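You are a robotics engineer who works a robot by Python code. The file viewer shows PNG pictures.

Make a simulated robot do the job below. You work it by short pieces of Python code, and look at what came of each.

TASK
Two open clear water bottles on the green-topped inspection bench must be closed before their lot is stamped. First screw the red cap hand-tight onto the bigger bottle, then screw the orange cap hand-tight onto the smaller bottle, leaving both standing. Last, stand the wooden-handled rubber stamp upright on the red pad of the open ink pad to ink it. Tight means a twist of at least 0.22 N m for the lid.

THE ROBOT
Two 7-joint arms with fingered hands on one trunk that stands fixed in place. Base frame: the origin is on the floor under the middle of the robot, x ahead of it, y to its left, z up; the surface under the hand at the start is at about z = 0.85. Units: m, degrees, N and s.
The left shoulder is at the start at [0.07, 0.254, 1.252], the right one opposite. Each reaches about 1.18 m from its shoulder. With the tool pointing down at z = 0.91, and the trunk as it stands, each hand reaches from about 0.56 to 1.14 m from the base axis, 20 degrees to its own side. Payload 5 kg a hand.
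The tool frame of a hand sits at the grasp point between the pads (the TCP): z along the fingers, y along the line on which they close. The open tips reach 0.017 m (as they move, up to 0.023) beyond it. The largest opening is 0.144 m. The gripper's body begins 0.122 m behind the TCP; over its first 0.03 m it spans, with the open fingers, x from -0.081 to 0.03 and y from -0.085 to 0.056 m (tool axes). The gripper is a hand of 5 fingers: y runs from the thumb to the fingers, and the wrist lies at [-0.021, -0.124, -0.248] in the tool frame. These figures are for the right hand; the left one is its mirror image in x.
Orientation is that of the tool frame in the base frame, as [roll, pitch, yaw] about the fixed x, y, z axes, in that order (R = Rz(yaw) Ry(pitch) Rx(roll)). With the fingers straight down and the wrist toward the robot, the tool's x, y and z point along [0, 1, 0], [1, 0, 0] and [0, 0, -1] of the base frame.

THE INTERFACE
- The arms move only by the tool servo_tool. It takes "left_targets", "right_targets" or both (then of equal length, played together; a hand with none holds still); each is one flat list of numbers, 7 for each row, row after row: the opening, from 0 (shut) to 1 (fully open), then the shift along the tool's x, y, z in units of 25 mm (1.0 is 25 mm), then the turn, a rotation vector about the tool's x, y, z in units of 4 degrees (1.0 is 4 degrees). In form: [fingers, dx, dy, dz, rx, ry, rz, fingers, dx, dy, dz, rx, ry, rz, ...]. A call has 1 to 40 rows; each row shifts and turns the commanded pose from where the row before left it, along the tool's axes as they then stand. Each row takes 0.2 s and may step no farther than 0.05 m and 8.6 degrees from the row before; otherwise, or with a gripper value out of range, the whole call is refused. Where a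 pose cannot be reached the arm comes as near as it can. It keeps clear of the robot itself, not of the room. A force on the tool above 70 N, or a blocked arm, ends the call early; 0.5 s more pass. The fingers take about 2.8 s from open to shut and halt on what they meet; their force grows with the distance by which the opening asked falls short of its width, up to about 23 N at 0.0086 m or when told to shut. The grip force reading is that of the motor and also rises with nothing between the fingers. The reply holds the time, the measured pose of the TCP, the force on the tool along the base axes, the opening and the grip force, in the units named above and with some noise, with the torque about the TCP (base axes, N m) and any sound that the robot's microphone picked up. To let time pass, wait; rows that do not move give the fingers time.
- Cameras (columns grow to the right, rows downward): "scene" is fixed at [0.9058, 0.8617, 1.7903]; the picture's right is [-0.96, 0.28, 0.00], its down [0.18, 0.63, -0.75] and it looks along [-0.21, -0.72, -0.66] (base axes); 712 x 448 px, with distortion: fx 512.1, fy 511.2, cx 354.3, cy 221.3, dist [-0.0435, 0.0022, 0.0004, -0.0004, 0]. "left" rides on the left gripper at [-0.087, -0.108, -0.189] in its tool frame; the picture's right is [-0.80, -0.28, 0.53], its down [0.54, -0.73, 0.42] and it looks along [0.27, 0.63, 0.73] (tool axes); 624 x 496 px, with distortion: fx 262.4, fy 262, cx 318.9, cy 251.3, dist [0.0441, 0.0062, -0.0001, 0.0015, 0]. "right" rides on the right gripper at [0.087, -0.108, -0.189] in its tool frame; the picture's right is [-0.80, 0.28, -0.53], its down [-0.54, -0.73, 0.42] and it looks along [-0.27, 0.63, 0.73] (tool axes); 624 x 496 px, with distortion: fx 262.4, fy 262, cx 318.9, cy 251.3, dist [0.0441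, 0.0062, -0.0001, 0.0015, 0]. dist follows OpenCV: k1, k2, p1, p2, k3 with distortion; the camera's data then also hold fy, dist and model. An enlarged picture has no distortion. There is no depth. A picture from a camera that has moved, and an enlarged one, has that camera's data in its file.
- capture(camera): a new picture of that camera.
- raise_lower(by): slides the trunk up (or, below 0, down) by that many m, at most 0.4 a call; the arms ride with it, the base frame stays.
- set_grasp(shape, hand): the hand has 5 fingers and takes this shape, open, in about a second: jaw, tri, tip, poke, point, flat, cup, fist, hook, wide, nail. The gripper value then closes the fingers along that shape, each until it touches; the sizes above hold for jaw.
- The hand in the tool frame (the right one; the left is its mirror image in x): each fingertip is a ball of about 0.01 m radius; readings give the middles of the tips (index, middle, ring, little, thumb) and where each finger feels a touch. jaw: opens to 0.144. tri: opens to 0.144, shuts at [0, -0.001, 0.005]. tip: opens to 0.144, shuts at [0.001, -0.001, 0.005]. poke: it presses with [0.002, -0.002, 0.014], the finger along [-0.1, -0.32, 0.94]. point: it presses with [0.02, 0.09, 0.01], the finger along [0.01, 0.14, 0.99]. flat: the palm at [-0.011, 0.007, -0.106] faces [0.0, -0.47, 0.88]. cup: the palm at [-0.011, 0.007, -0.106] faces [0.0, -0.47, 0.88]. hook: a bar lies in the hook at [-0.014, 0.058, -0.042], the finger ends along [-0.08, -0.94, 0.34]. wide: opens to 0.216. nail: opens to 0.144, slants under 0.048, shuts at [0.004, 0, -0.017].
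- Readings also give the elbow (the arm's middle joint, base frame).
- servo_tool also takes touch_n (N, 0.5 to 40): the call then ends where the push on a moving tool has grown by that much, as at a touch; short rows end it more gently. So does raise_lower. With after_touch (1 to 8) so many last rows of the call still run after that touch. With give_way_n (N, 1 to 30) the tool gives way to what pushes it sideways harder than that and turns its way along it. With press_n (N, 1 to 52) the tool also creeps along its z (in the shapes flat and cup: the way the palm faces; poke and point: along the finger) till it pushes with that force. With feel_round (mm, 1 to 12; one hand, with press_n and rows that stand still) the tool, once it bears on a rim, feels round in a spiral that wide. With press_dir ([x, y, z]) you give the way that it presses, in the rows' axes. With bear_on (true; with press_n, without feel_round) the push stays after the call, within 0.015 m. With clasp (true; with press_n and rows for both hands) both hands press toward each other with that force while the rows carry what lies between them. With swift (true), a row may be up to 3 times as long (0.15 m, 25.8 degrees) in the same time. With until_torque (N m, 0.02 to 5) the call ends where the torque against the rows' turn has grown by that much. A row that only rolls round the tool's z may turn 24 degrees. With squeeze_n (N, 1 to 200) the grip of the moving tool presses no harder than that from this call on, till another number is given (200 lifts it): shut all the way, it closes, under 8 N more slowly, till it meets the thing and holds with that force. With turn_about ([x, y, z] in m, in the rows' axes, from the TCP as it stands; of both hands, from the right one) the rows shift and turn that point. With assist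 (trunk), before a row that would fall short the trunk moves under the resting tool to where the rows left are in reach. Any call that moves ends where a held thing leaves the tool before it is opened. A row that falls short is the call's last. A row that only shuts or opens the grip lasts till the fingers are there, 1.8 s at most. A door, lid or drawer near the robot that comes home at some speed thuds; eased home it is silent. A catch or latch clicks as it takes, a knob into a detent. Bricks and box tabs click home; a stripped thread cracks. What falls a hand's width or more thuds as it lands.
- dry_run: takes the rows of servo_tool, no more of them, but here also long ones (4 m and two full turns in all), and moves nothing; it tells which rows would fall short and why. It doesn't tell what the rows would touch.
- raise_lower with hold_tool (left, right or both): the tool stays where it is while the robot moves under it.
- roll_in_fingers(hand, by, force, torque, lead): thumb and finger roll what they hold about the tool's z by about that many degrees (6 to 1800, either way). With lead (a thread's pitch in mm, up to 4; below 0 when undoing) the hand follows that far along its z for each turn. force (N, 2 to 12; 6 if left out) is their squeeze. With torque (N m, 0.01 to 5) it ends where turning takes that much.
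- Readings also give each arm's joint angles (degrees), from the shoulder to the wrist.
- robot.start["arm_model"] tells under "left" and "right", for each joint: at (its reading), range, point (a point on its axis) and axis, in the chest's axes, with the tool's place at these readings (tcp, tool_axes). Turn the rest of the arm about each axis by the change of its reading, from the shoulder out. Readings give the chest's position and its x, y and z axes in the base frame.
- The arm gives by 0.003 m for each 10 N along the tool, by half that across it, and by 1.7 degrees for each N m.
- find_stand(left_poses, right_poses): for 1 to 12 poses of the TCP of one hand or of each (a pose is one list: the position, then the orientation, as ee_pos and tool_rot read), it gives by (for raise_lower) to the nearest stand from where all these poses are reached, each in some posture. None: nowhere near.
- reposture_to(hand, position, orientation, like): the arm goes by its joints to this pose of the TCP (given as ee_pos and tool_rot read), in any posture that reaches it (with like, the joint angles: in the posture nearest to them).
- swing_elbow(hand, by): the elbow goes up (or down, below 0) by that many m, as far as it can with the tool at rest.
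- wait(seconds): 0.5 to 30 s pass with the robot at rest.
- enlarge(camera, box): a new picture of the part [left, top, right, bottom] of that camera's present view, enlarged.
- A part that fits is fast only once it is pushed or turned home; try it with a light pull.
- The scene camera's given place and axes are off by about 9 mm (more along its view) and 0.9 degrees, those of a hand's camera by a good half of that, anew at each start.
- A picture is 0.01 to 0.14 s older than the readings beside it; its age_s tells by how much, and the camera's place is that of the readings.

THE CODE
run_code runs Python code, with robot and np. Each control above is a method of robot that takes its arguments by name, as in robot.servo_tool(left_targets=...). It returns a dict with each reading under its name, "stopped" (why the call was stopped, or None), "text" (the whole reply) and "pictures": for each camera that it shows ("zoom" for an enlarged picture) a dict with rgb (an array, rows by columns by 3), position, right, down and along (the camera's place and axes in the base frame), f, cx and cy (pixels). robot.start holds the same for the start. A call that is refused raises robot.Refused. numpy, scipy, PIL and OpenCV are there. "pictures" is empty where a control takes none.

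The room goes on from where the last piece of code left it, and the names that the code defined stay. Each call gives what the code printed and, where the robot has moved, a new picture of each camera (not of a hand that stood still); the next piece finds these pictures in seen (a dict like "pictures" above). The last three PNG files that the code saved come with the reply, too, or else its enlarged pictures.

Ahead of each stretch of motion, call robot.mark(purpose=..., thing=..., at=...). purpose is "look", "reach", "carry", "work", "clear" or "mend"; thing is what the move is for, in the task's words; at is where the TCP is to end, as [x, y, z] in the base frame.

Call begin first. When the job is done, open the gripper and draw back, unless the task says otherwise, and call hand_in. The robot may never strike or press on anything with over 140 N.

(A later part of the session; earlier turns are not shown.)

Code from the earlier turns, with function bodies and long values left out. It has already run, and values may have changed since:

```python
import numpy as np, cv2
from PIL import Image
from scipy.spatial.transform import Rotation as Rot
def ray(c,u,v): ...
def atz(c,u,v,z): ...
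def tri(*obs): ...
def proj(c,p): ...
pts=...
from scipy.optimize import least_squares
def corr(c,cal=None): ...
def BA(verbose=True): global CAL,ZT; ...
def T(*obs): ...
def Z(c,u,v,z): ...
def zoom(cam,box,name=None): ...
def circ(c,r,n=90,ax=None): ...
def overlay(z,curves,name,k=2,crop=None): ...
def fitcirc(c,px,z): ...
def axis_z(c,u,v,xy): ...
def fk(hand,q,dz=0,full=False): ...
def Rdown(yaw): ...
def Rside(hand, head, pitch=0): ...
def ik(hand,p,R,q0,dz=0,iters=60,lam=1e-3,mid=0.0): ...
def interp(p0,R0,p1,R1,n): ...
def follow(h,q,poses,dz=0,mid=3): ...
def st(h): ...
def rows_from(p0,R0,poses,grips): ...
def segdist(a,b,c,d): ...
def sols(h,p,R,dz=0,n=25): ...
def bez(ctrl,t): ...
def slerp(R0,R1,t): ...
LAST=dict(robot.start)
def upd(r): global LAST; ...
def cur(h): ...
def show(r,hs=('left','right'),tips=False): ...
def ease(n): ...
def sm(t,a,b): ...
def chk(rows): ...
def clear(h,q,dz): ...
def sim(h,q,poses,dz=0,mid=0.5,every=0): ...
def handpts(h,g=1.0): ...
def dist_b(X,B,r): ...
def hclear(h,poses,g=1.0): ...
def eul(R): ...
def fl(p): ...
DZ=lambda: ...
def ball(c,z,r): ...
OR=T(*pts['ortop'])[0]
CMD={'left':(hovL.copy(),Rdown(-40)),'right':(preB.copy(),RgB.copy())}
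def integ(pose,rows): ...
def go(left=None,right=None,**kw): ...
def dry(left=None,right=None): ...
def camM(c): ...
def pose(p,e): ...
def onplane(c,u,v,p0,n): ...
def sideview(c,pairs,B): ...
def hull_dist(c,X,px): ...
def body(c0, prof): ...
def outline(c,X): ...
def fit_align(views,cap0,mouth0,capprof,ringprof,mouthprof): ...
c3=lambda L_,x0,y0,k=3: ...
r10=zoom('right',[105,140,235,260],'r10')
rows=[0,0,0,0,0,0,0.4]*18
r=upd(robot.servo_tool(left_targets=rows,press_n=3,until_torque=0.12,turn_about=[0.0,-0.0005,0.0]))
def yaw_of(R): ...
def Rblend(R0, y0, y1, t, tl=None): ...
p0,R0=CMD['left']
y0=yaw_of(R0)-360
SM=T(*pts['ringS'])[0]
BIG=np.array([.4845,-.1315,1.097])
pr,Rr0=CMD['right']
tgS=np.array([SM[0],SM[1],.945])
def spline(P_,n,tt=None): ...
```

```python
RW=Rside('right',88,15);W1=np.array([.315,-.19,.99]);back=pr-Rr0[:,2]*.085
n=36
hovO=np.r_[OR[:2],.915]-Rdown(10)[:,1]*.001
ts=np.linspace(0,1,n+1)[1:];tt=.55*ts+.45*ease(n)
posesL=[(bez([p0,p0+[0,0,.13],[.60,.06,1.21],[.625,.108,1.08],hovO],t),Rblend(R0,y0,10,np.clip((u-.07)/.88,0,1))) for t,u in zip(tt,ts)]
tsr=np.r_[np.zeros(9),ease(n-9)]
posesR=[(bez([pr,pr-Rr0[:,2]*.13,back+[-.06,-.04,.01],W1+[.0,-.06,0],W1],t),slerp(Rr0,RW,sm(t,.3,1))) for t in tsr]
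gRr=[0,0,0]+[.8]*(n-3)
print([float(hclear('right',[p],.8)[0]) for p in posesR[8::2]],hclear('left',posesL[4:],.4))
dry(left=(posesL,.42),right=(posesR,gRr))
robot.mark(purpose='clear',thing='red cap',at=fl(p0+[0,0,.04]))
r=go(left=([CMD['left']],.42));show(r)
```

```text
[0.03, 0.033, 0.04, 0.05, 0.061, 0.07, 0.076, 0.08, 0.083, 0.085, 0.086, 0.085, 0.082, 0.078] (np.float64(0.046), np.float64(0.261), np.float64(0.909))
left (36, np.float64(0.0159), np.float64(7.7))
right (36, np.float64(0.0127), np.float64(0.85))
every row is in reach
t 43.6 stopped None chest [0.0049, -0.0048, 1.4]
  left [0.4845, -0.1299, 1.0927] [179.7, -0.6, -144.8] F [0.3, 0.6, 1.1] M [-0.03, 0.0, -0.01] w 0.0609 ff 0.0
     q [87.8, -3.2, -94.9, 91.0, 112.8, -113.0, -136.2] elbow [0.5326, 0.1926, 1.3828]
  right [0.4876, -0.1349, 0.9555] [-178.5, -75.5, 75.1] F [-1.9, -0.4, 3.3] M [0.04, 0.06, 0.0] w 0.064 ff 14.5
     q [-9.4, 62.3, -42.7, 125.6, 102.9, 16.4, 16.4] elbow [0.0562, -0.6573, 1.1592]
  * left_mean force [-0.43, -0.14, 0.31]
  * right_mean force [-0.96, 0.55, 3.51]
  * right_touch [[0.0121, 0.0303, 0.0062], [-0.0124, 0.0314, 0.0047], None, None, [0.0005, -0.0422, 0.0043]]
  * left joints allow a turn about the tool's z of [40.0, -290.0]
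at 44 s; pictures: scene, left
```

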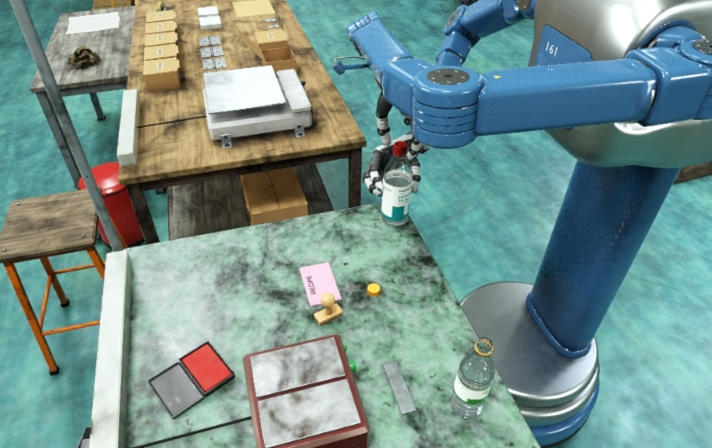

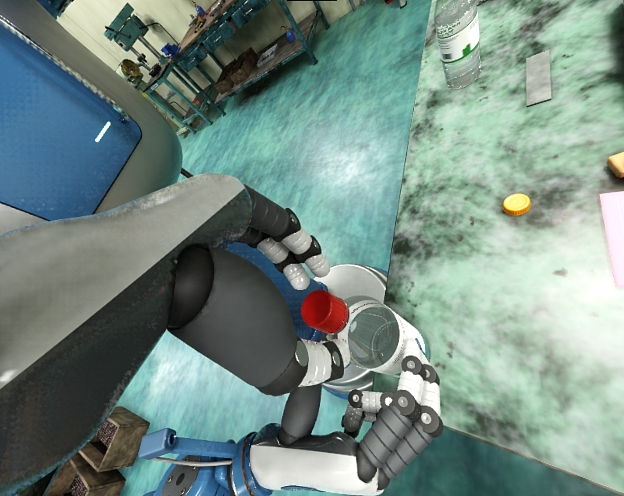

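```python
CMD['right']=cur('right');pr,Rr0=CMD['right'];back=pr-Rr0[:,2]*.085
tsr=np.r_[np.zeros(7),ease(n-7)]
posesR=[(bez([pr,pr-Rr0[:,2]*.13,back+[-.06,-.04,.01],W1+[.0,-.06,0],W1],t),slerp(Rr0,RW,sm(t,.3,1))) for t in tsr]
robot.mark(purpose='reach',thing='orange cap',at=fl(np.r_[OR[:2],.867]))
r=go(left=(posesL,.42),right=(posesR,.8));show(r,tips=True)
l13=zoom('left',[270,245,400,375],'l13');s11=zoom('scene',[380,130,420,170],'s11')
```

```text
t 51.3 stopped None chest [0.0042, -0.0007, 1.4]
  left [0.626, 0.107, 0.9136] [-179.9, 0.2, 99.2] F [-0.7, 0.5, -0.3] M [0.02, -0.04, 0.01] w 0.0613 ff 0.0
     q [75.6, 38.8, -106.8, 120.6, 28.9, -80.8, 104.5] elbow [0.4423, 0.5209, 1.2956]
     tips [[-0.0126, 0.0407, 0.006], [0.013, 0.0408, 0.0055], [0.0346, -0.0099, -0.0788], [0.0515, -0.0118, -0.0885], [0.0006, -0.0421, 0.0052]]
  right [0.3159, -0.1906, 0.9886] [178.9, -74.7, 89.2] F [-0.3, 0.0, 0.0] M [-0.02, -0.03, 0.04] w 0.1166 ff 0.0
     q [-26.9, 85.7, -45.0, 133.5, 62.8, 33.7, 50.7] elbow [0.0628, -0.7202, 1.3362]
     tips [[0.0129, 0.0675, 0.0059], [-0.0122, 0.0675, 0.0063], [-0.0355, -0.0097, -0.0787], [-0.0518, -0.0127, -0.0878], [0.0004, -0.0686, 0.0041]]
  * left joints allow a turn about the tool's z of [70.0, -80.0]
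  * right joints allow a turn about the tool's z of [40.0, -260.0]
at 51 s; pictures: scene, right, left, l13.png, s11.png
```

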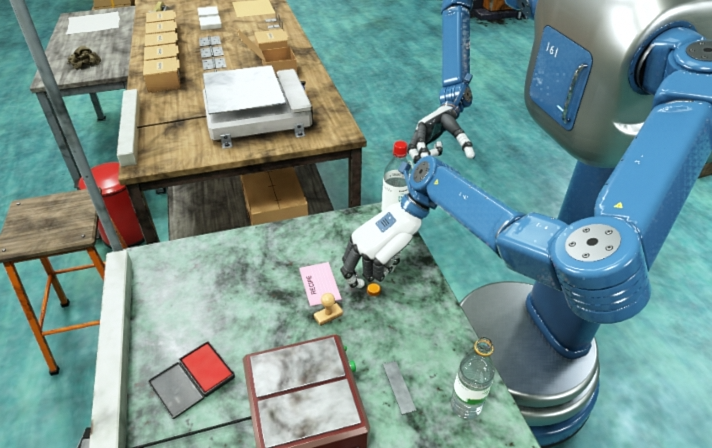

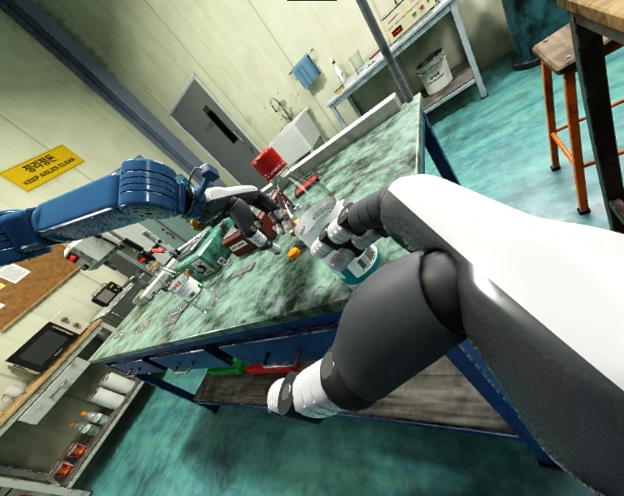

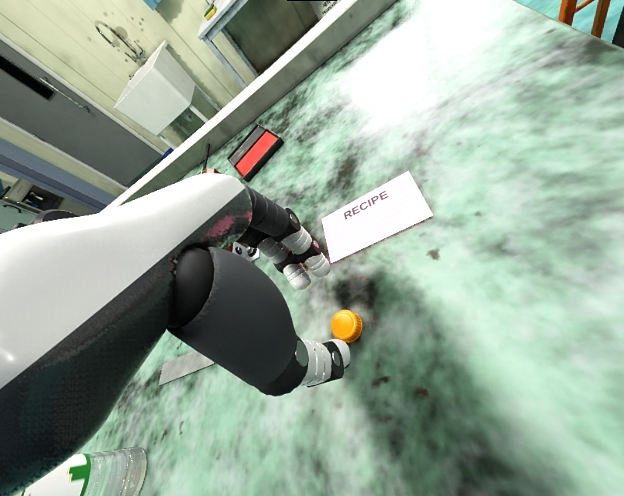

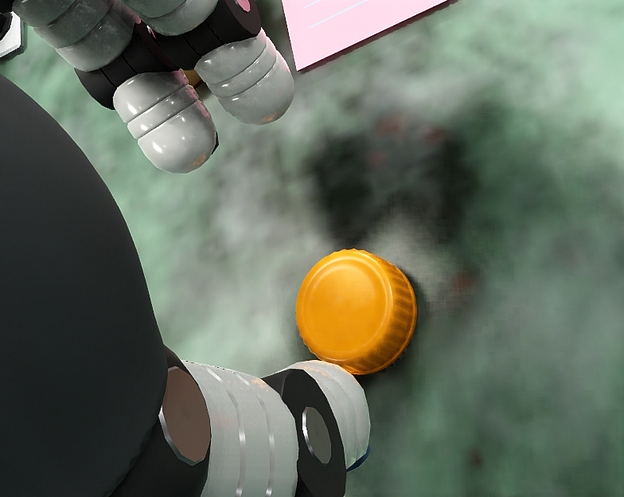

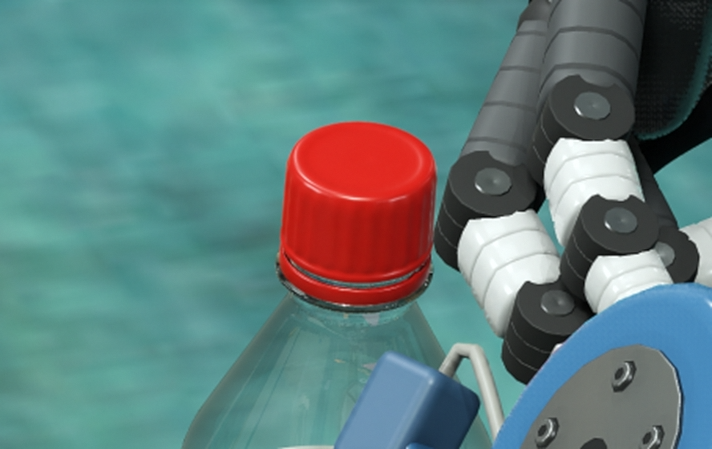

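```python
MOUNT={'right':(np.array([.087,-.108,-.189]),Rot.from_rotvec(np.radians([-35.05,45.95,142.24])).as_matrix()),
       'left':(np.array([-.087,-.108,-.189]),Rot.from_rotvec(np.radians([-35.05,-45.95,-142.24])).as_matrix())}
def attool(c,pose_):
    p,R=pose_;o,M=MOUNT[c['cam']];d=dict(c);d['position']=p+R@o;d['right'],d['down'],d['along']=(R@M).T;return d
pL,RL=cur('left')
ORP=[(0,.0158),(.0095,.0156),(.011,.015),(.012,.0138)]
edge=[(296,312),(308,274),(335,252),(360,249),(395,268),(413,292),(417,318),(405,352),(380,371),(305,345)]
def fitbody(c,prof,edge,c0,free=(0,1)):
    c0=np.array(c0,float);free=list(free)
    def res(x):
        cc=c0.copy();cc[free]=x[:-1];return hull_dist(corr(c),body(cc,[(a,b+x[-1]) for a,b in prof]),edge)
    jac=lambda x:np.stack([(res(x+1e-4*e)-res(x-1e-4*e))/2e-4 for e in np.eye(len(x))],1)
    s=least_squares(res,np.r_[c0[free],0],jac=jac,x_scale=.001);cc=c0.copy();cc[free]=s.x[:-1];return cc,s.x[-1],np.abs(s.fun).max()
for c in(l13,attool(l13,(pL,RL))):
    cc,dr,e=fitbody(c,ORP,edge,np.r_[OR[:2],.8515]);print(cc,dr,e,'rel',cc-pL)
print(CMD['left'][0],pL)
```

```text
[0.6257 0.1103 0.8515] 0.0001235214744525441 1.4066875831074162 rel [-0.0003  0.0033 -0.0621]
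[0.6256 0.1101 0.8515] 0.00011989681798210146 1.4260040747930847 rel [-0.0004  0.0031 -0.0621]
[0.6241 0.1079 0.915 ] [0.626  0.107  0.9136]
at 51 s; pictures: none, as the robot has not moved
```

```python
CMD['left']=(pL.copy(),Rdown(9.25))
TILT=Rot.from_euler('x',-2,degrees=True).as_matrix()
Rg=Rdown(9.25)@TILT
g0=pL+[-.0011,.0016,0]
zs=[.909,.903,.897,.891,.885,.880,.876,.873,.871,.869,.8675,.866,.8645,.863]
poses=[(np.r_[pL[:2]+(g0-pL)[:2]*min(1,(i+1)/4),z_],slerp(Rdown(9.25),Rg,min(1,(i+1)/5))) for i,z_ in enumerate(zs)]
poses.append((poses[-1][0]+[0,0,.0005],Rg))
gs=[.39,.36,.34]+[.33]*(len(poses)-3)
r=go(left=(poses,gs),touch_n=2,after_touch=1);show(r,('left',),tips=True)
l14=zoom('left',[270,255,380,365],'l14')
```

```text
t 54.9 stopped None chest [0.004, -0.0015, 1.4042]
  left [0.6253, 0.108, 0.8685] [177.9, -0.1, 99.5] F [-0.3, 0.6, 0.3] M [0.01, 0.02, 0.01] w 0.0478 ff 0.2
     q [71.0, 37.3, -108.6, 117.5, 21.7, -80.2, 107.1] elbow [0.4365, 0.5101, 1.2663]
     tips [[-0.0122, 0.0335, 0.0064], [0.0119, 0.034, 0.0064], [0.0346, -0.0099, -0.0788], [0.0515, -0.0118, -0.0885], [0.0005, -0.0345, 0.0043]]
  * left joints allow a turn about the tool's z of [80.0, -80.0]
  * a touch in row 13; it went on from row 15
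at 55 s; pictures: scene, left, l14.png
```

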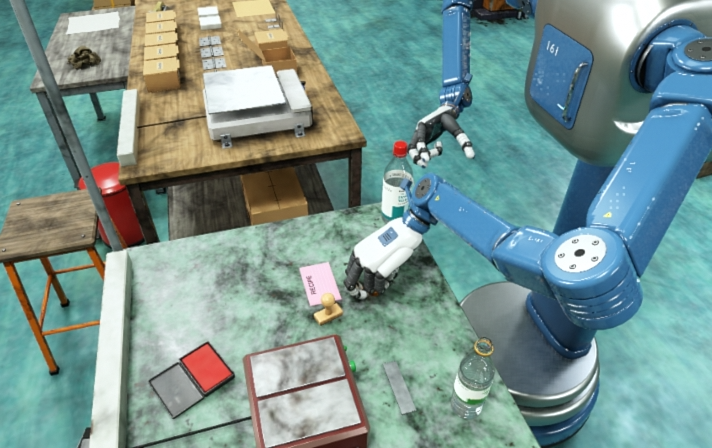

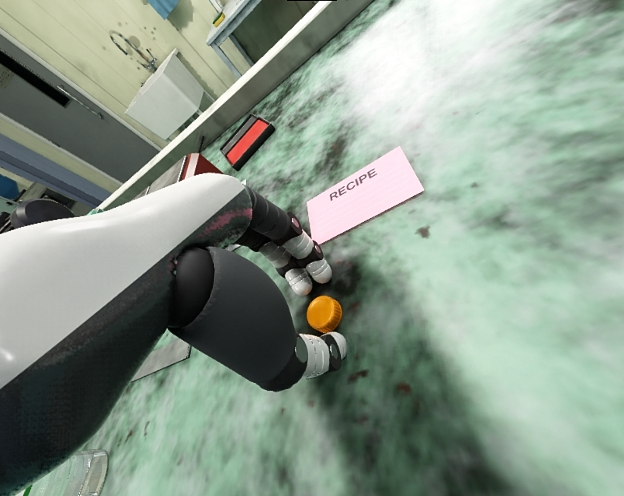

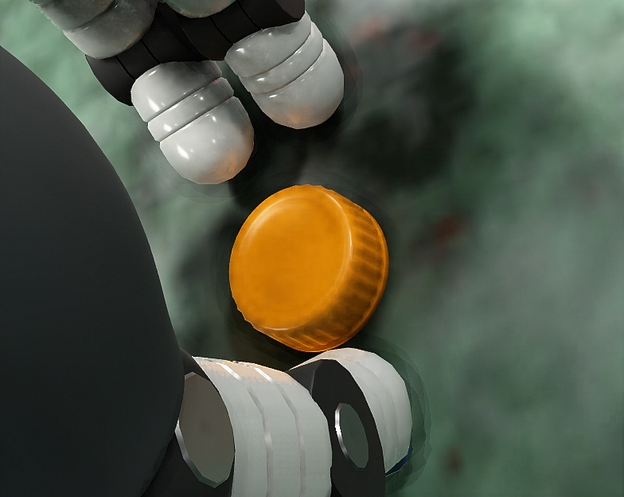

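```python
pL,RL=cur('left');CMD['left']=(pL.copy(),Rg.copy())
edge=[(229,275),(240,232),(268,198),(305,184),(345,197),(378,222),(389,260),(377,305),(345,340),(312,351),(270,338),(240,312)]
c=attool(l14,(pL,RL))
for zt_ in(.850,.8515,.853):
    cc,dr,e=fitbody(c,ORP,edge,np.r_[OR[:2],zt_]);print(cc,dr,e,'bottom in tool',RL.T@(cc-pL),'top',RL.T@(cc+[0,0,.012]-pL))
```

```text
[0.6274 0.1115 0.85  ] 0.00024108415471502104 0.9827550014163191 bottom in tool [0.0031 0.002  0.0186] top [0.0031 0.0024 0.0066]
[0.6266 0.1106 0.8515] 0.00010688104721290578 1.0162846898858753 bottom in tool [0.0024 0.0011 0.0171] top [0.0024 0.0016 0.0051]
[0.6259 0.1098 0.853 ] -2.7323585204863693e-05 1.0506593633068961 bottom in tool [0.0017 0.0003 0.0155] top [0.0017 0.0007 0.0035]
at 55 s; pictures: none, as the robot has not moved
```

```python
p1=pL+Rg@[.0012,.0003,0]-[0,0,.0010]
r=go(left=([(p1,Rg)]*5,[.33,.33,.33,0,0]),press_n=1.5,squeeze_n=200);show(r,('left',),tips=True)
l15=zoom('left',[270,255,380,365],'l15')
```

```text
t 57.2 stopped None chest [0.0038, -0.0014, 1.4043]
  left [0.6249, 0.1101, 0.8703] [177.8, 0.0, 99.6] F [0.6, 0.3, 2.0] M [0.01, -0.05, -0.01] w 0.0228 ff 22.7
     q [71.0, 37.5, -108.5, 117.7, 21.7, -80.2, 106.9] elbow [0.4374, 0.5128, 1.265]
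     tips [[-0.0127, 0.0192, 0.005], [0.0127, 0.021, 0.005], [0.0346, -0.0099, -0.084], [0.0507, -0.0103, -0.0931], [-0.0011, -0.0225, 0.0038]]
  * left_mean force [-0.25, -0.15, 2.3]
  * left_touch [[-0.0094, 0.014, 0.0072], [0.0088, 0.015, 0.0081], None, None, [-0.0013, -0.0144, 0.005]]
  * right_mean force [0.08, -0.09, 0.1]
  * left joints allow a turn about the tool's z of [80.0, -80.0]
at 57 s; pictures: scene, left, l15.png
```

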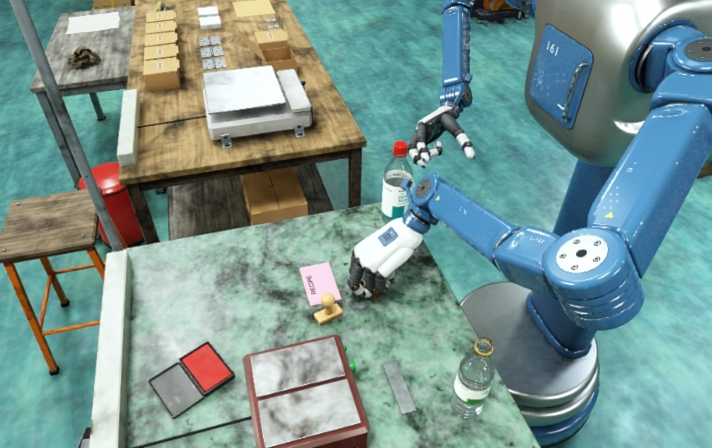

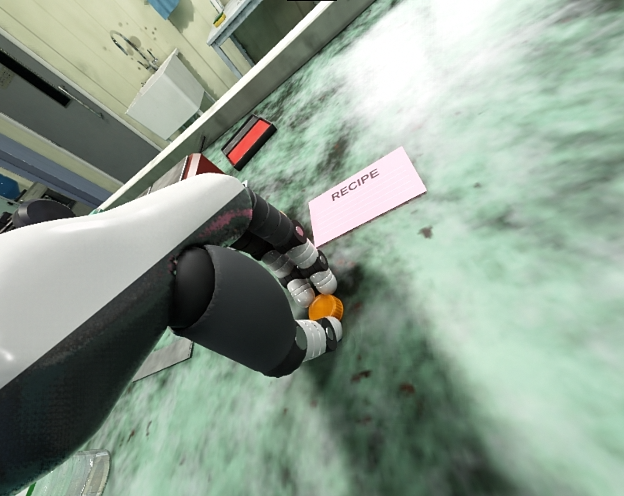

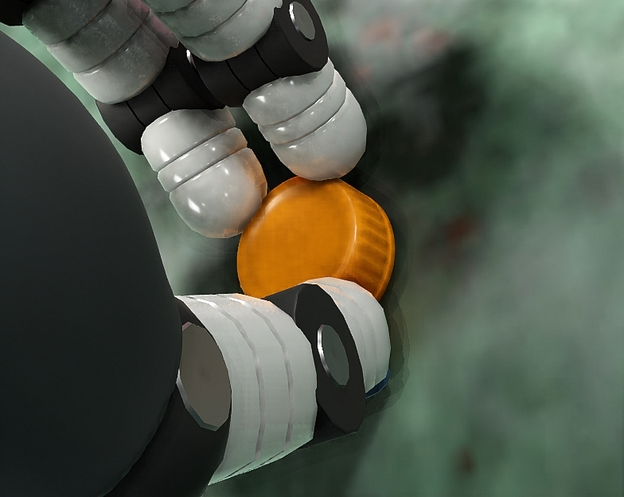

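```python
robot.mark(purpose='mend',thing='orange cap',at=[0.625,0.110,0.867])
CMD['left']=(cur('left')[0],Rg.copy());p0=CMD['left'][0]
TILT=Rot.from_euler('x',-1,degrees=True).as_matrix();Rg2=Rdown(9.25)@TILT
r=go(left=([(p0,Rg)],.28));show(r,('left',),tips=True)
poses=[(p0-[0,0,.0008*i],slerp(Rg,Rg2,min(1,i/2))) for i in range(1,10)]
poses.append((poses[-1][0]-[0,0,.0015],Rg2))
r=go(left=(poses,.28),touch_n=3,after_touch=1);show(r,('left',),tips=True)
l16=zoom('left',[270,255,380,365],'l16')
r12=zoom('right',[260,220,320,275],'r12')
```

```text
t 58.9 stopped None chest [0.004, -0.0015, 1.4042]
  left [0.6255, 0.1097, 0.8697] [177.9, 0.0, 99.6] F [0.3, -0.1, 0.5] M [0.04, -0.01, -0.02] w 0.0417 ff 0.0
     q [71.0, 37.5, -108.5, 117.6, 21.7, -80.2, 106.9] elbow [0.4374, 0.5128, 1.265]
     tips [[-0.0131, 0.0299, 0.0065], [0.0111, 0.0302, 0.0065], [0.0347, -0.0097, -0.0792], [0.0521, -0.0114, -0.0887], [-0.0001, -0.0314, 0.0039]]
  * left_mean force [0.08, 0.11, 0.49]
  * right_mean force [0.1, 0.1, 0.16]
  * left joints allow a turn about the tool's z of [80.0, -80.0]
t 60.8 stopped None chest [0.0036, -0.0015, 1.4043]
  left [0.6258, 0.1091, 0.8678] [179.0, 0.1, 99.5] F [-1.1, 0.3, 4.7] M [-0.04, 0.15, 0.0] w 0.04 ff 0.1
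     q [70.9, 37.7, -108.0, 117.2, 22.8, -79.4, 106.2] elbow [0.4353, 0.5125, 1.2648]
     tips [[-0.0131, 0.0299, 0.0065], [0.0111, 0.0302, 0.0065], [0.0346, -0.01, -0.0781], [0.0507, -0.0117, -0.0889], [0.0, -0.0324, 0.0038]]
  * left_touch [None, None, None, None, [-0.004, -0.0364, 0.0176]]
  * left joints allow a turn about the tool's z of [80.0, -80.0]
  * a touch in row 5; it went on from row 10
at 61 s; pictures: scene, left, l16.png, r12.png
```

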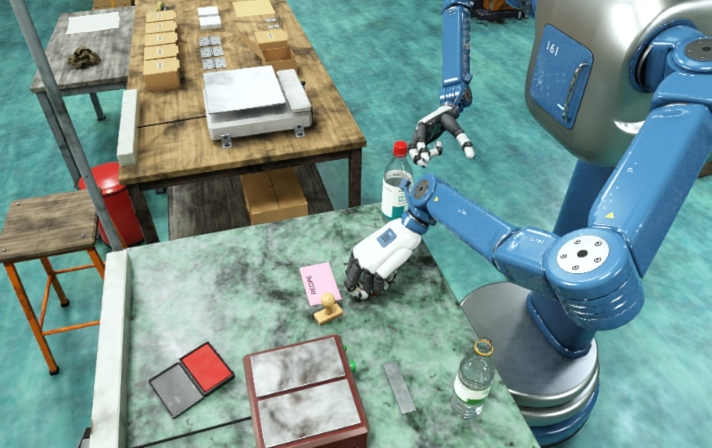

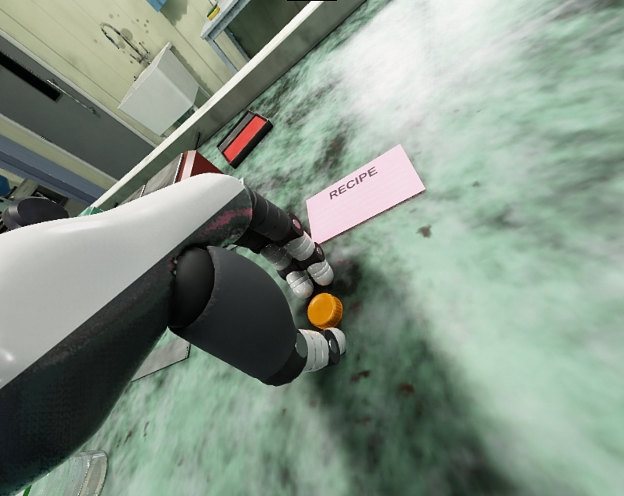

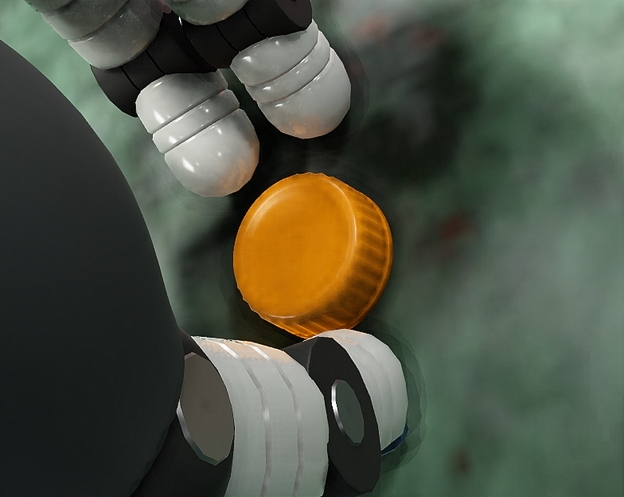

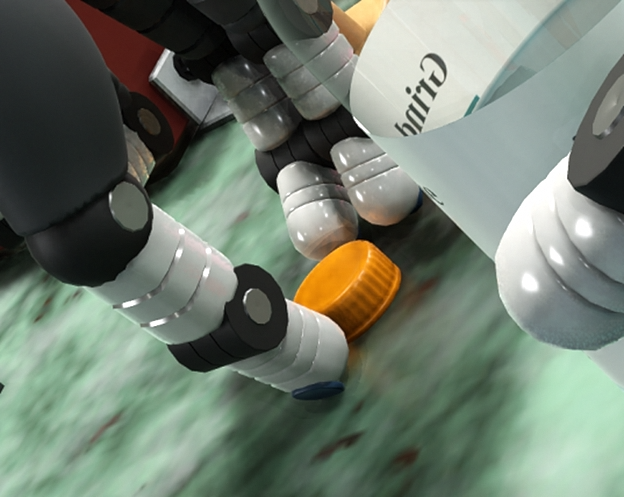

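```python
CMD['left']=(cur('left')[0]-[0,0,.0014],Rg2.copy())
r=go(left=([CMD['left']]*2,0));show(r,('left',),tips=True)
l17=zoom('left',[270,255,380,365],'l17')
r13=zoom('right',[270,230,315,272],'r13')
```

```text
t 62.3 stopped None chest [0.0045, -0.0021, 1.4033]
  left [0.6257, 0.1089, 0.867] [179.0, 0.2, 99.4] F [-1.2, 0.1, 3.3] M [-0.04, 0.12, -0.01] w 0.0207 ff 22.3
     q [70.9, 37.7, -108.0, 117.2, 22.9, -79.3, 106.2] elbow [0.4353, 0.5125, 1.2648]
     tips [[-0.0129, 0.018, 0.0057], [0.0135, 0.0194, 0.0056], [0.0358, -0.0104, -0.0814], [0.0504, -0.0118, -0.0915], [-0.0001, -0.0238, 0.0044]]
  * left_mean force [-1.29, -0.35, 4.73]
  * left_touch [[-0.0098, 0.0117, 0.0049], [0.0088, 0.0128, 0.0047], None, None, [0.0007, -0.0175, 0.0057]]
  * right_mean force [-0.06, 0.0, 0.13]
  * left joints allow a turn about the tool's z of [80.0, -80.0]
at 62 s; pictures: scene, left, l17.png, r13.png
```

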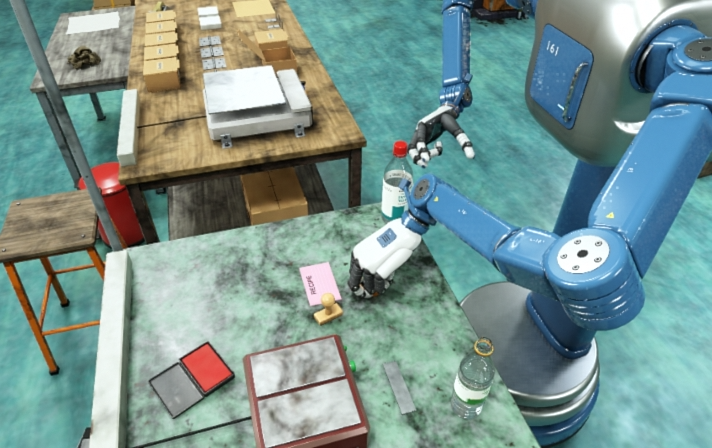

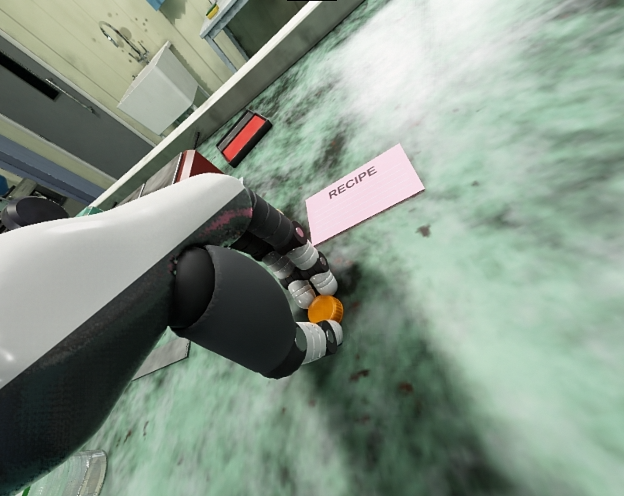

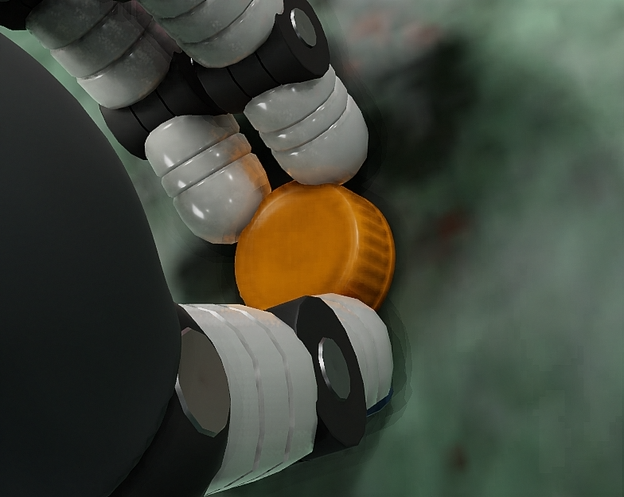

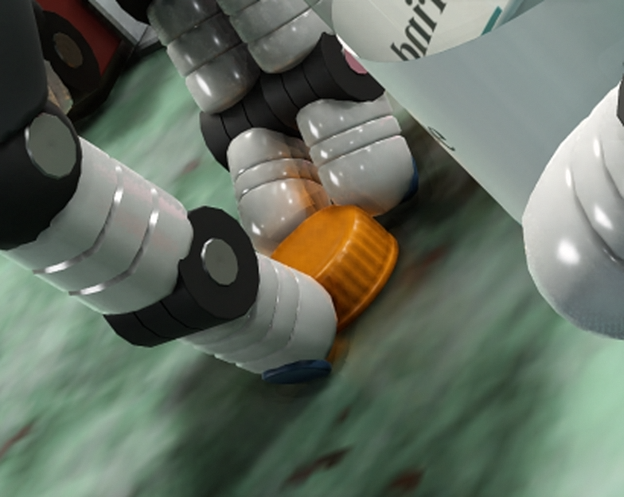

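```python
robot.mark(purpose='carry',thing='orange cap',at=[float(SM[0]),float(SM[1]),1.07])
p0,R0=CMD['left']
r=go(left=([(p0+[0,0,h_],R0) for h_ in(.003,.008,.016,.028,.04,.05)],0));show(r,('left',),tips=True)
l18=zoom('left',[270,255,380,365],'l18')
r14=zoom('right',[255,215,305,262],'r14')
```

```text
t 63.9 stopped None chest [0.0049, -0.001, 1.4053]
  left [0.6256, 0.1097, 0.9169] [178.7, 0.1, 99.6] F [0.1, 0.3, 0.3] M [0.0, 0.02, 0.0] w 0.0186 ff 23.0
     q [73.9, 39.1, -105.8, 121.1, 26.6, -82.2, 104.6] elbow [0.4362, 0.5238, 1.2893]
     tips [[-0.0125, 0.0184, 0.0052], [0.0135, 0.0194, 0.0056], [0.0359, -0.0065, -0.0933], [0.0523, -0.0084, -0.1005], [0.0001, -0.0226, 0.0043]]
  * left_touch [[-0.0094, 0.0119, 0.0049], [0.0097, 0.0147, 0.0062], None, None, [0.0015, -0.0151, 0.0043]]
  * left joints allow a turn about the tool's z of [70.0, -80.0]
at 64 s; pictures: scene, left, l18.png, r14.png
```

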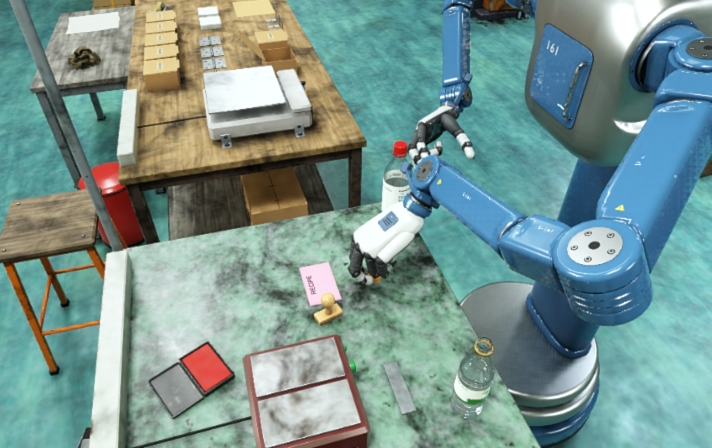

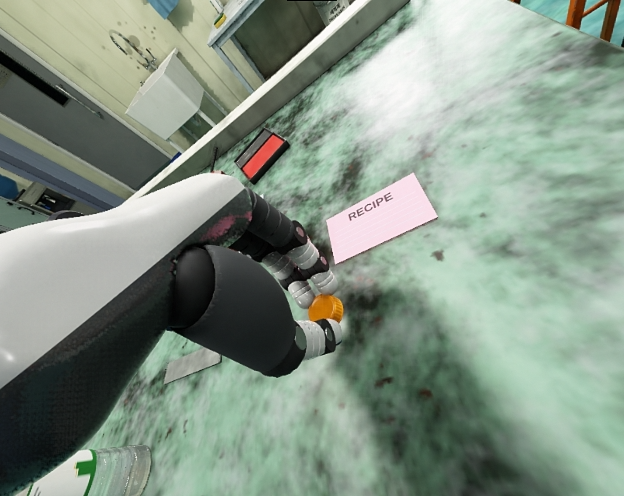

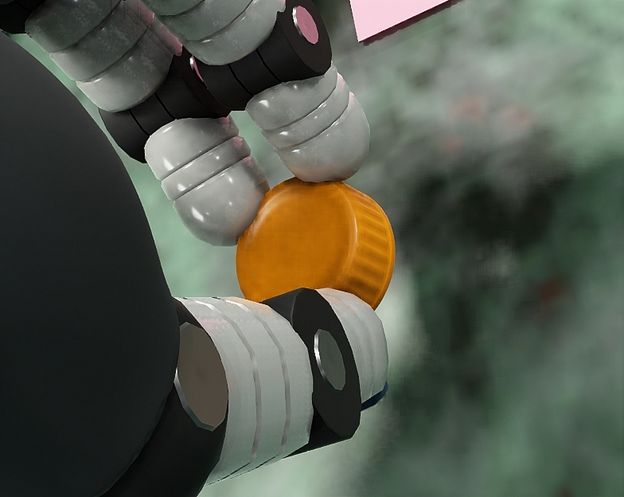

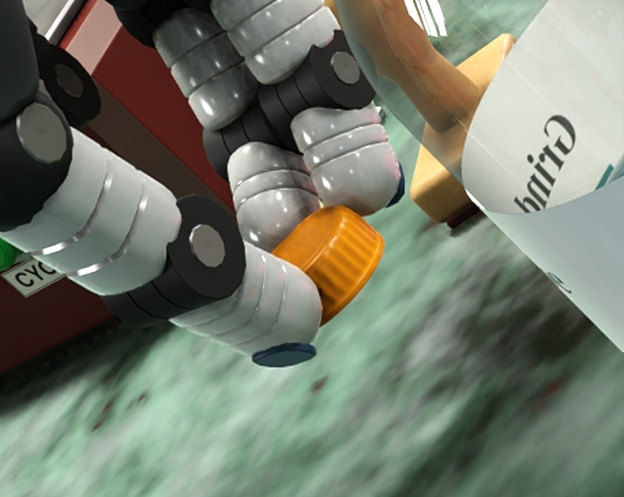

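```python
p0,R0=CMD['left'];pr,Rr0=CMD['right']
YS=92;capS=np.array([.0005,.0005,0])
hovS=np.r_[SM[:2],1.092]-Rdown(YS)@capS
RS=Rside('right',73,15);tgS=np.array([SM[0],SM[1],.945]);preS=tgS-RS[:,2]*.09
n=28;ts=ease(n)
posesL=[(bez([p0,p0+[0,0,.17],[.60,.27,1.20],hovS+[0.0,-0.01,.07],hovS],t),Rdown(9.25+(YS-9.25)*sm(t,.1,.9))@TILT) for t in np.minimum(1,ease(24)).tolist()+[1]*4]
posesR=[(bez([pr,pr+[-0.005,.22,0],preS-RS[:,2]*.17+[-.04,0,.0],preS],t),slerp(Rr0,RS,t)) for t in ts]
def armpts(h,q,p,R,g):
    js=fk(h,q,DZ(),True)[2];return np.vstack([p+handpts(h,g)@R.T]+[js[3]+(js[5]-js[3])*t for t in np.linspace(0,1,8)])
ql,qr=LAST['left_joint angles'],LAST['right_joint angles'];out=[]
for (a,b),(c_,d) in zip(posesL,posesR):
    ql,_=ik('left',a,b,ql,DZ(),25,mid=.3);qr,_=ik('right',c_,d,qr,DZ(),25,mid=.3)
    A=armpts('left',ql,a,b,.2);B=armpts('right',qr,c_,d,.8);out.append(round(float(np.linalg.norm(A[:,None]-B[None],axis=2).min()),2))
print(out)
print(ql.round(),hclear('left',posesL[:19],.2),hclear('right',posesR,.8))
print(sim('right',LAST['right_joint angles'],posesR,DZ(),mid=.3,every=5))
dry(left=(posesL,0),right=(posesR,.8))
dry(left=(posesL[1:24:2]+[(hovS-[0,0,.02],Rdown(YS-a)@TILT) for a in range(20,341,20)],0))
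```

```text
[0.26, 0.26, 0.26, 0.27, 0.27, 0.28, 0.3, 0.29, 0.29, 0.28, 0.28, 0.28, 0.27, 0.27, 0.26, 0.25, 0.24, 0.23, 0.21, 0.2, 0.19, 0.17, 0.16, 0.15, 0.14, 0.14, 0.14, 0.14]
[ 101.   66. -113.  128.   69. -111.  152.] (np.float64(0.129), np.float64(0.061), np.float64(0.923)) (np.float64(0.047), np.float64(0.074), np.float64(0.926))
      [-26.  84. -45. 133.  64.  32.  50.] 0.0 [ 0.06 -0.72  1.33] [np.float64(0.419), np.float64(0.909)]
      [-27.  68. -41. 137.  85.  19.  21.] 0.0 [ 0.01 -0.68  1.22] [np.float64(0.364), np.float64(0.853)]
      [ -8.  51. -60. 138. 127.  27. -28.] 0.0 [ 0.04 -0.6   1.09] [np.float64(0.297), np.float64(0.728)]
      [  4.  32. -69. 130. 138.  40. -42.] 0.0 [ 0.11 -0.47  0.99] [np.float64(0.261), np.float64(0.587)]
      [ 10.  15. -71. 116. 139.  45. -44.] 0.0 [ 0.16 -0.35  0.95] [np.float64(0.247), np.float64(0.461)]
      [ 13.   5. -70. 104. 136.  45. -42.] 0.0 [ 0.18 -0.26  0.95] [np.float64(0.242), np.float64(0.373)]
(array([ 12.9807,   2.8342, -70.1651, 101.0789, 135.3052,  44.6182,
       -41.2002]), np.float64(0.0), array([0.242, 0.355]), array([ 0.19, -0.24,  0.95]))
left (28, np.float64(0.0303), np.float64(7.1))
right (28, np.float64(0.0281), np.float64(0.71))
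every row is in reach
left (29, np.float64(0.0601), np.float64(20.0))
left hand would fall short: row 28, 29 (row 28: joint 6, 7 at its end (1 is at the shoulder); short by 0.0 m and 3.0 degrees; another posture of the arm reaches the last pose; with assist the robot looks for a place from which the rows are in reach)
at 64 s; pictures: scene
```

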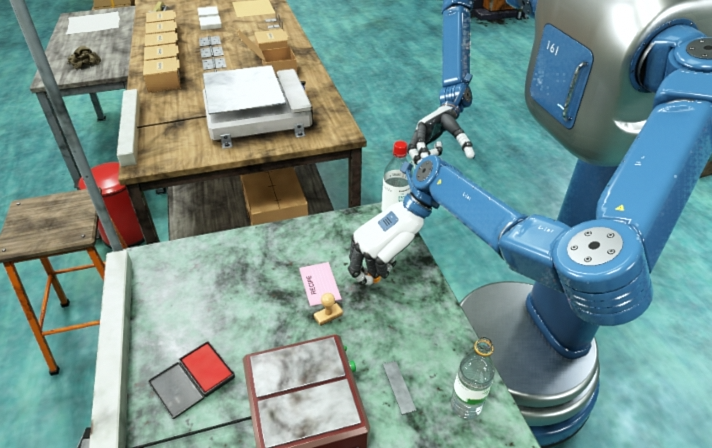

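```python
r=go(left=(posesL,0),right=(posesR,.8));show(r,tips=True)
c=proj(corr({**r['pictures']['right'],'cam':'right'}) if r['pictures'].get('right') else corr({**robot.capture(camera='right')['pictures']['right'],'cam':'right'}),SM)[0];print(c)
r15=zoom('right',[c[0]-55,c[1]-55,c[0]+55,c[1]+45],'r15');l19=zoom('left',[270,255,400,385],'l19');s12=zoom('scene',[462,312,508,362],'s12')
```

```text
t 70.6 stopped None chest [0.0056, 0.0039, 1.4005]
  left [0.5387, 0.445, 1.0887] [179.2, 0.3, -177.6] F [-0.4, -0.8, -0.4] M [-0.01, 0.02, 0.0] w 0.0178 ff 23.1
     q [106.4, 65.3, -118.1, 128.7, 70.3, -109.7, 153.9] elbow [0.2886, 0.6673, 1.45]
     tips [[-0.0132, 0.0173, 0.0054], [0.0121, 0.0181, 0.0056], [0.0366, -0.0057, -0.0927], [0.0523, -0.0084, -0.1005], [-0.0001, -0.024, 0.0048]]
  right [0.5125, 0.3639, 0.9659] [178.9, -75.0, 74.6] F [-0.2, 0.4, -0.3] M [0.0, -0.01, -0.01] w 0.1166 ff 0.1
     q [11.2, 2.6, -68.6, 102.0, 135.3, 43.0, -43.7] elbow [0.1747, -0.245, 0.9428]
     tips [[0.0129, 0.0675, 0.0059], [-0.0122, 0.0675, 0.0063], [-0.0355, -0.0097, -0.0787], [-0.0518, -0.0127, -0.0878], [0.0004, -0.0686, 0.0041]]
  * left_touch [[-0.0091, 0.0115, 0.0051], [0.0089, 0.0127, 0.0067], None, None, [-0.0004, -0.0155, 0.0059]]
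  * left joints allow a turn about the tool's z of [310.0, -20.0]
  * right joints allow a turn about the tool's z of [40.0, -360.0]
[181.1392 267.86  ]
at 71 s; pictures: scene, right, left, r15.png, l19.png, s12.png
```

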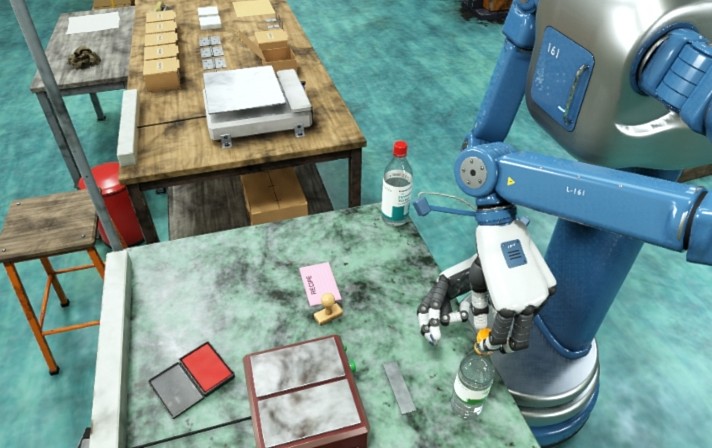

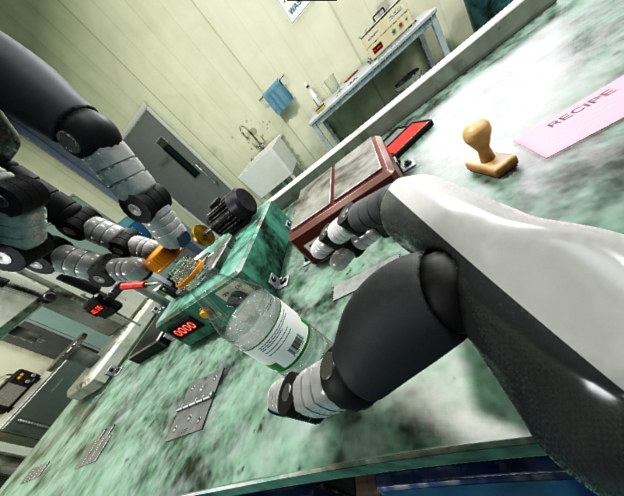

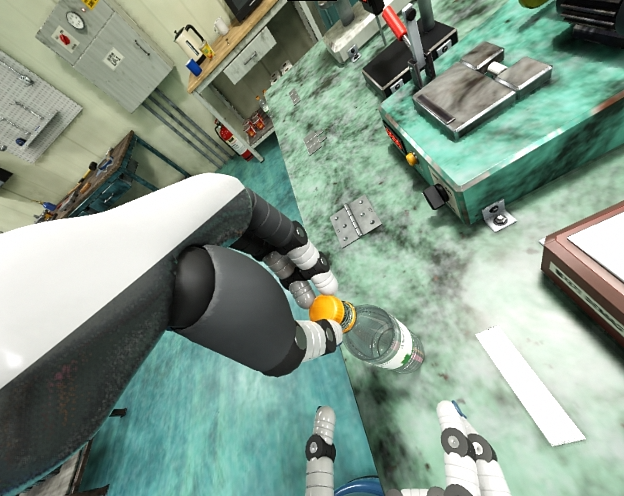

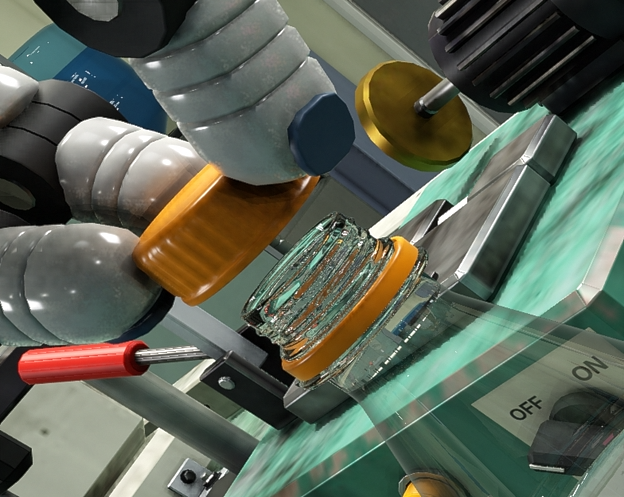

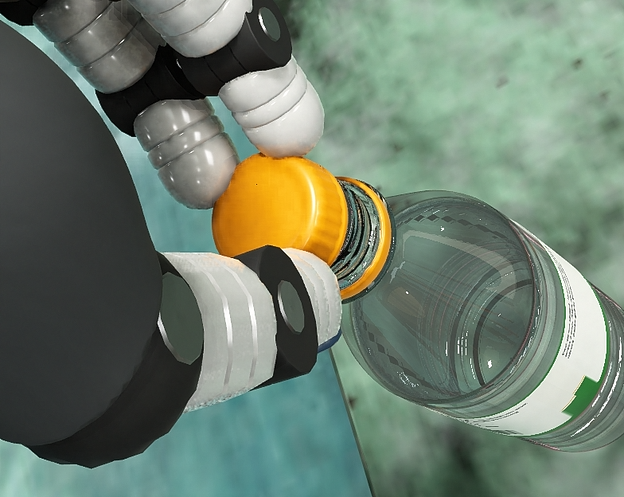

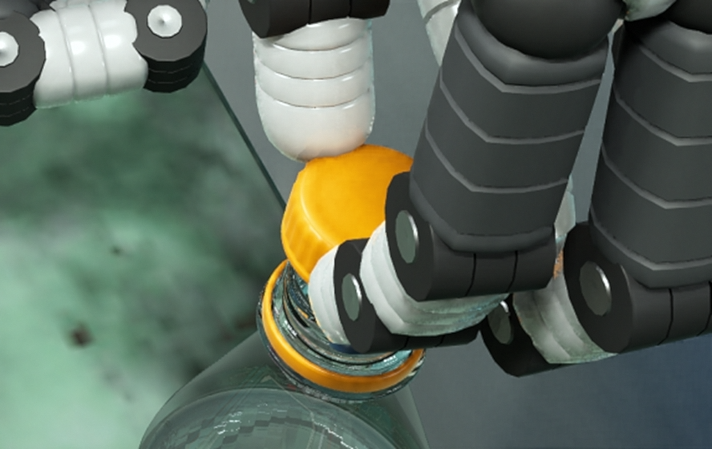

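```python
r16=zoom('right',[140,238,212,300],'r16');l20=zoom('left',[300,285,370,345],'l20')
sideview(r15,{'cap':((320,177),(185,302)),'mouth':((340,212),(243,318)),'ring':((403,237),(283,367))},SM)
```

```text
view dir [0.6417 0.767  0.    ] lateral(right) [ 0.767  -0.6417  0.    ]
cap: lat 0.04 z 1.0724 dia 30.68 tilt -4.04
mouth: lat 0.19 z 1.0646 dia 24.61 tilt 0.13
ring: lat 0.25 z 1.0534 dia 30.92 tilt -1.01
at 71 s; pictures: r16.png, l20.png
```

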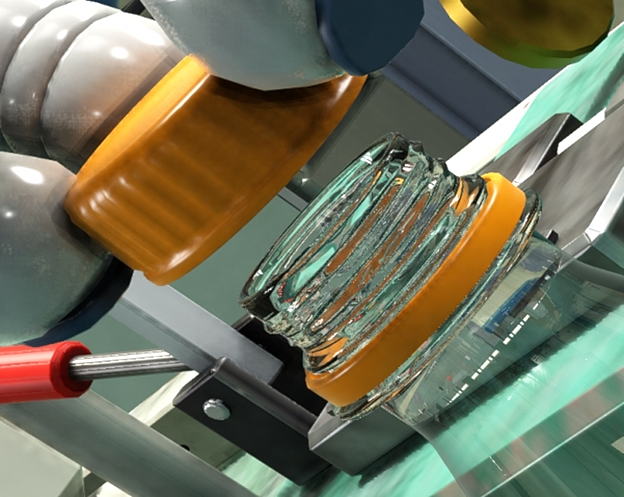

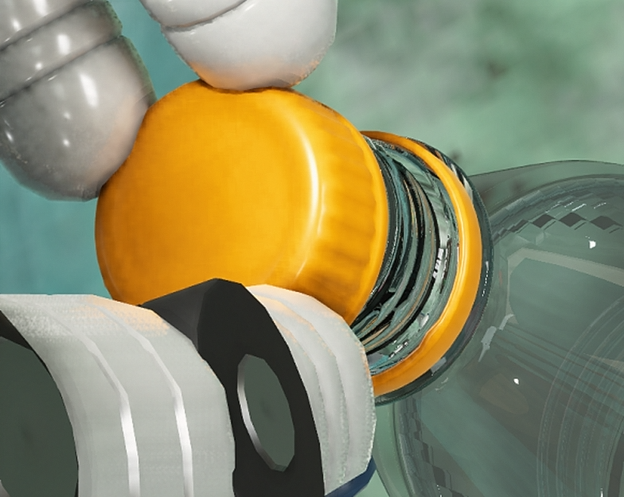

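```python
l21=zoom('left',[270,255,380,365])
crop=lambda z:cv2.resize(z['rgb'][150:350,210:420],None,fx=2,fy=2,interpolation=cv2.INTER_CUBIC)
Image.fromarray(np.hstack([crop(l17),crop(l18),crop(l21)])).save('o3.png')
def bodyT(c0,tilt,prof):
    Rt=Rot.from_rotvec([tilt[0],tilt[1],0]).as_matrix()
    return np.array(c0)+body([0,0,0],prof)@Rt.T
def fit_align2(views,cap0,mouth0,capprof,ringprof,mouthprof):
    def parts(x):
        return (('cap',bodyT(x[:3],x[8:10]*50,[(a*(1+x[10]*50),b+x[6]) for a,b in capprof])),('ring',body(x[3:6],[(a,b+x[7]) for a,b in ringprof])),('mouth',body(x[3:6],mouthprof)))
    def res(x):
        r=[]
        for i,(c,d) in enumerate(views):
            cc=corr(c);cc['position']=cc['position']+x[11+3*i:14+3*i];r+=list(x[11+3*i:14+3*i]/.0015)
            mmpp=np.linalg.norm(cc['position']-mouth0)/cc['f'];sg=max(mmpp*1.0,.00015)
            for k,X in parts(x):
                if k in d:r+=list(hull_dist(cc,X,d[k])*mmpp/sg)
        return np.array(r+[x[6]/.0003,x[7]/.0004,x[10]*50/.04])
    x0=np.r_[cap0,mouth0,0,0,0,0,0,np.zeros(3*len(views))]
    jac=lambda x:np.stack([(res(x+1e-4*e)-res(x-1e-4*e))/2e-4 for e in np.eye(len(x))],1)
    s=least_squares(res,x0,jac=jac,x_scale=.001,loss='soft_l1');x=s.x
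    cov=np.linalg.inv(s.jac.T@s.jac)
    print('cap bottom',x[:3],'mouth',x[3:6],'cap-mouth mm',(x[:3]-x[3:6])*1000,'dr',x[6:8]*1000,'hscale',1+x[10]*50,'cost',round(s.cost,1),'maxres',np.abs(s.fun).max().round(1))
    print('tilt deg about x,y',np.degrees(x[8:10]*50),'+-',np.degrees(np.sqrt(np.diag(cov))[8:10]*50),'cam shifts',x[11:].reshape(-1,3)*1000)
    return x,parts(x)
ORP=[(0,.0158),(.001,.0158),(.0015,.0155),(.0100,.0153),(.0113,.0147),(.012,.0137)]
RINGS=[(-.0112,.0155),(-.0145,.0155)];MOUTHS=[(0,.0123),(-.001,.0123)]
views=[(r16,{'cap':[(366,80),(345,120),(305,165),(255,215),(205,260),(165,284),(150,280),(100,241),(66,208),(75,180),(110,135),(160,82),(190,56)],'ring':[(490,173),(522,192),(306,377),(336,404),(420,340),(480,272),(518,220)],'mouth':[(396,133),(240,300),(315,200),(265,260),(360,157)]}),
(l20,{'cap':[(96,235),(101,275),(114,298),(100,198),(160,97),(195,81),(300,92),(345,121),(375,158),(389,210),(381,270),(355,318)],'ring':[(375,131),(425,148),(465,190),(481,250),(468,310),(432,365),(385,394)]}),
(s12,{'cap':[(281,235),(287,200),(305,163),(365,144),(400,149),(288,259),(303,281)],'ring':[(263,300),(268,335),(295,370),(345,391),(390,386),(415,365),(275,273)]})]
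x,pp=fit_align2(views,np.r_[SM[:2],1.072],np.r_[SM[:2],1.063],ORP,RINGS,MOUTHS)
def ov(i,name,**k):
    z=dict(views[i][0]);z['position']=z['position']+x[11+3*i:14+3*i];overlay(z,[X for _,X in pp],name,**k)
ov(0,'o1',k=2);ov(1,'o2',k=2)
```

```text
cap bottom [0.5393 0.4449 1.0728] mouth [0.5403 0.4469 1.0648] cap-mouth mm [-1.0622 -2.0224  7.9975] dr [-0.0439  0.0361] hscale 1.030003730665824 cost 20.5 maxres 3.5
tilt deg about x,y [ 3.1122 -1.6129] +- [0.5016 0.4441] cam shifts [[ 0.3357  1.0726  0.1116]
 [ 0.4728 -2.1619  0.4287]
 [-0.8982  0.4728 -0.6718]]
at 71 s; pictures: o3.png, o1.png, o2.png
```

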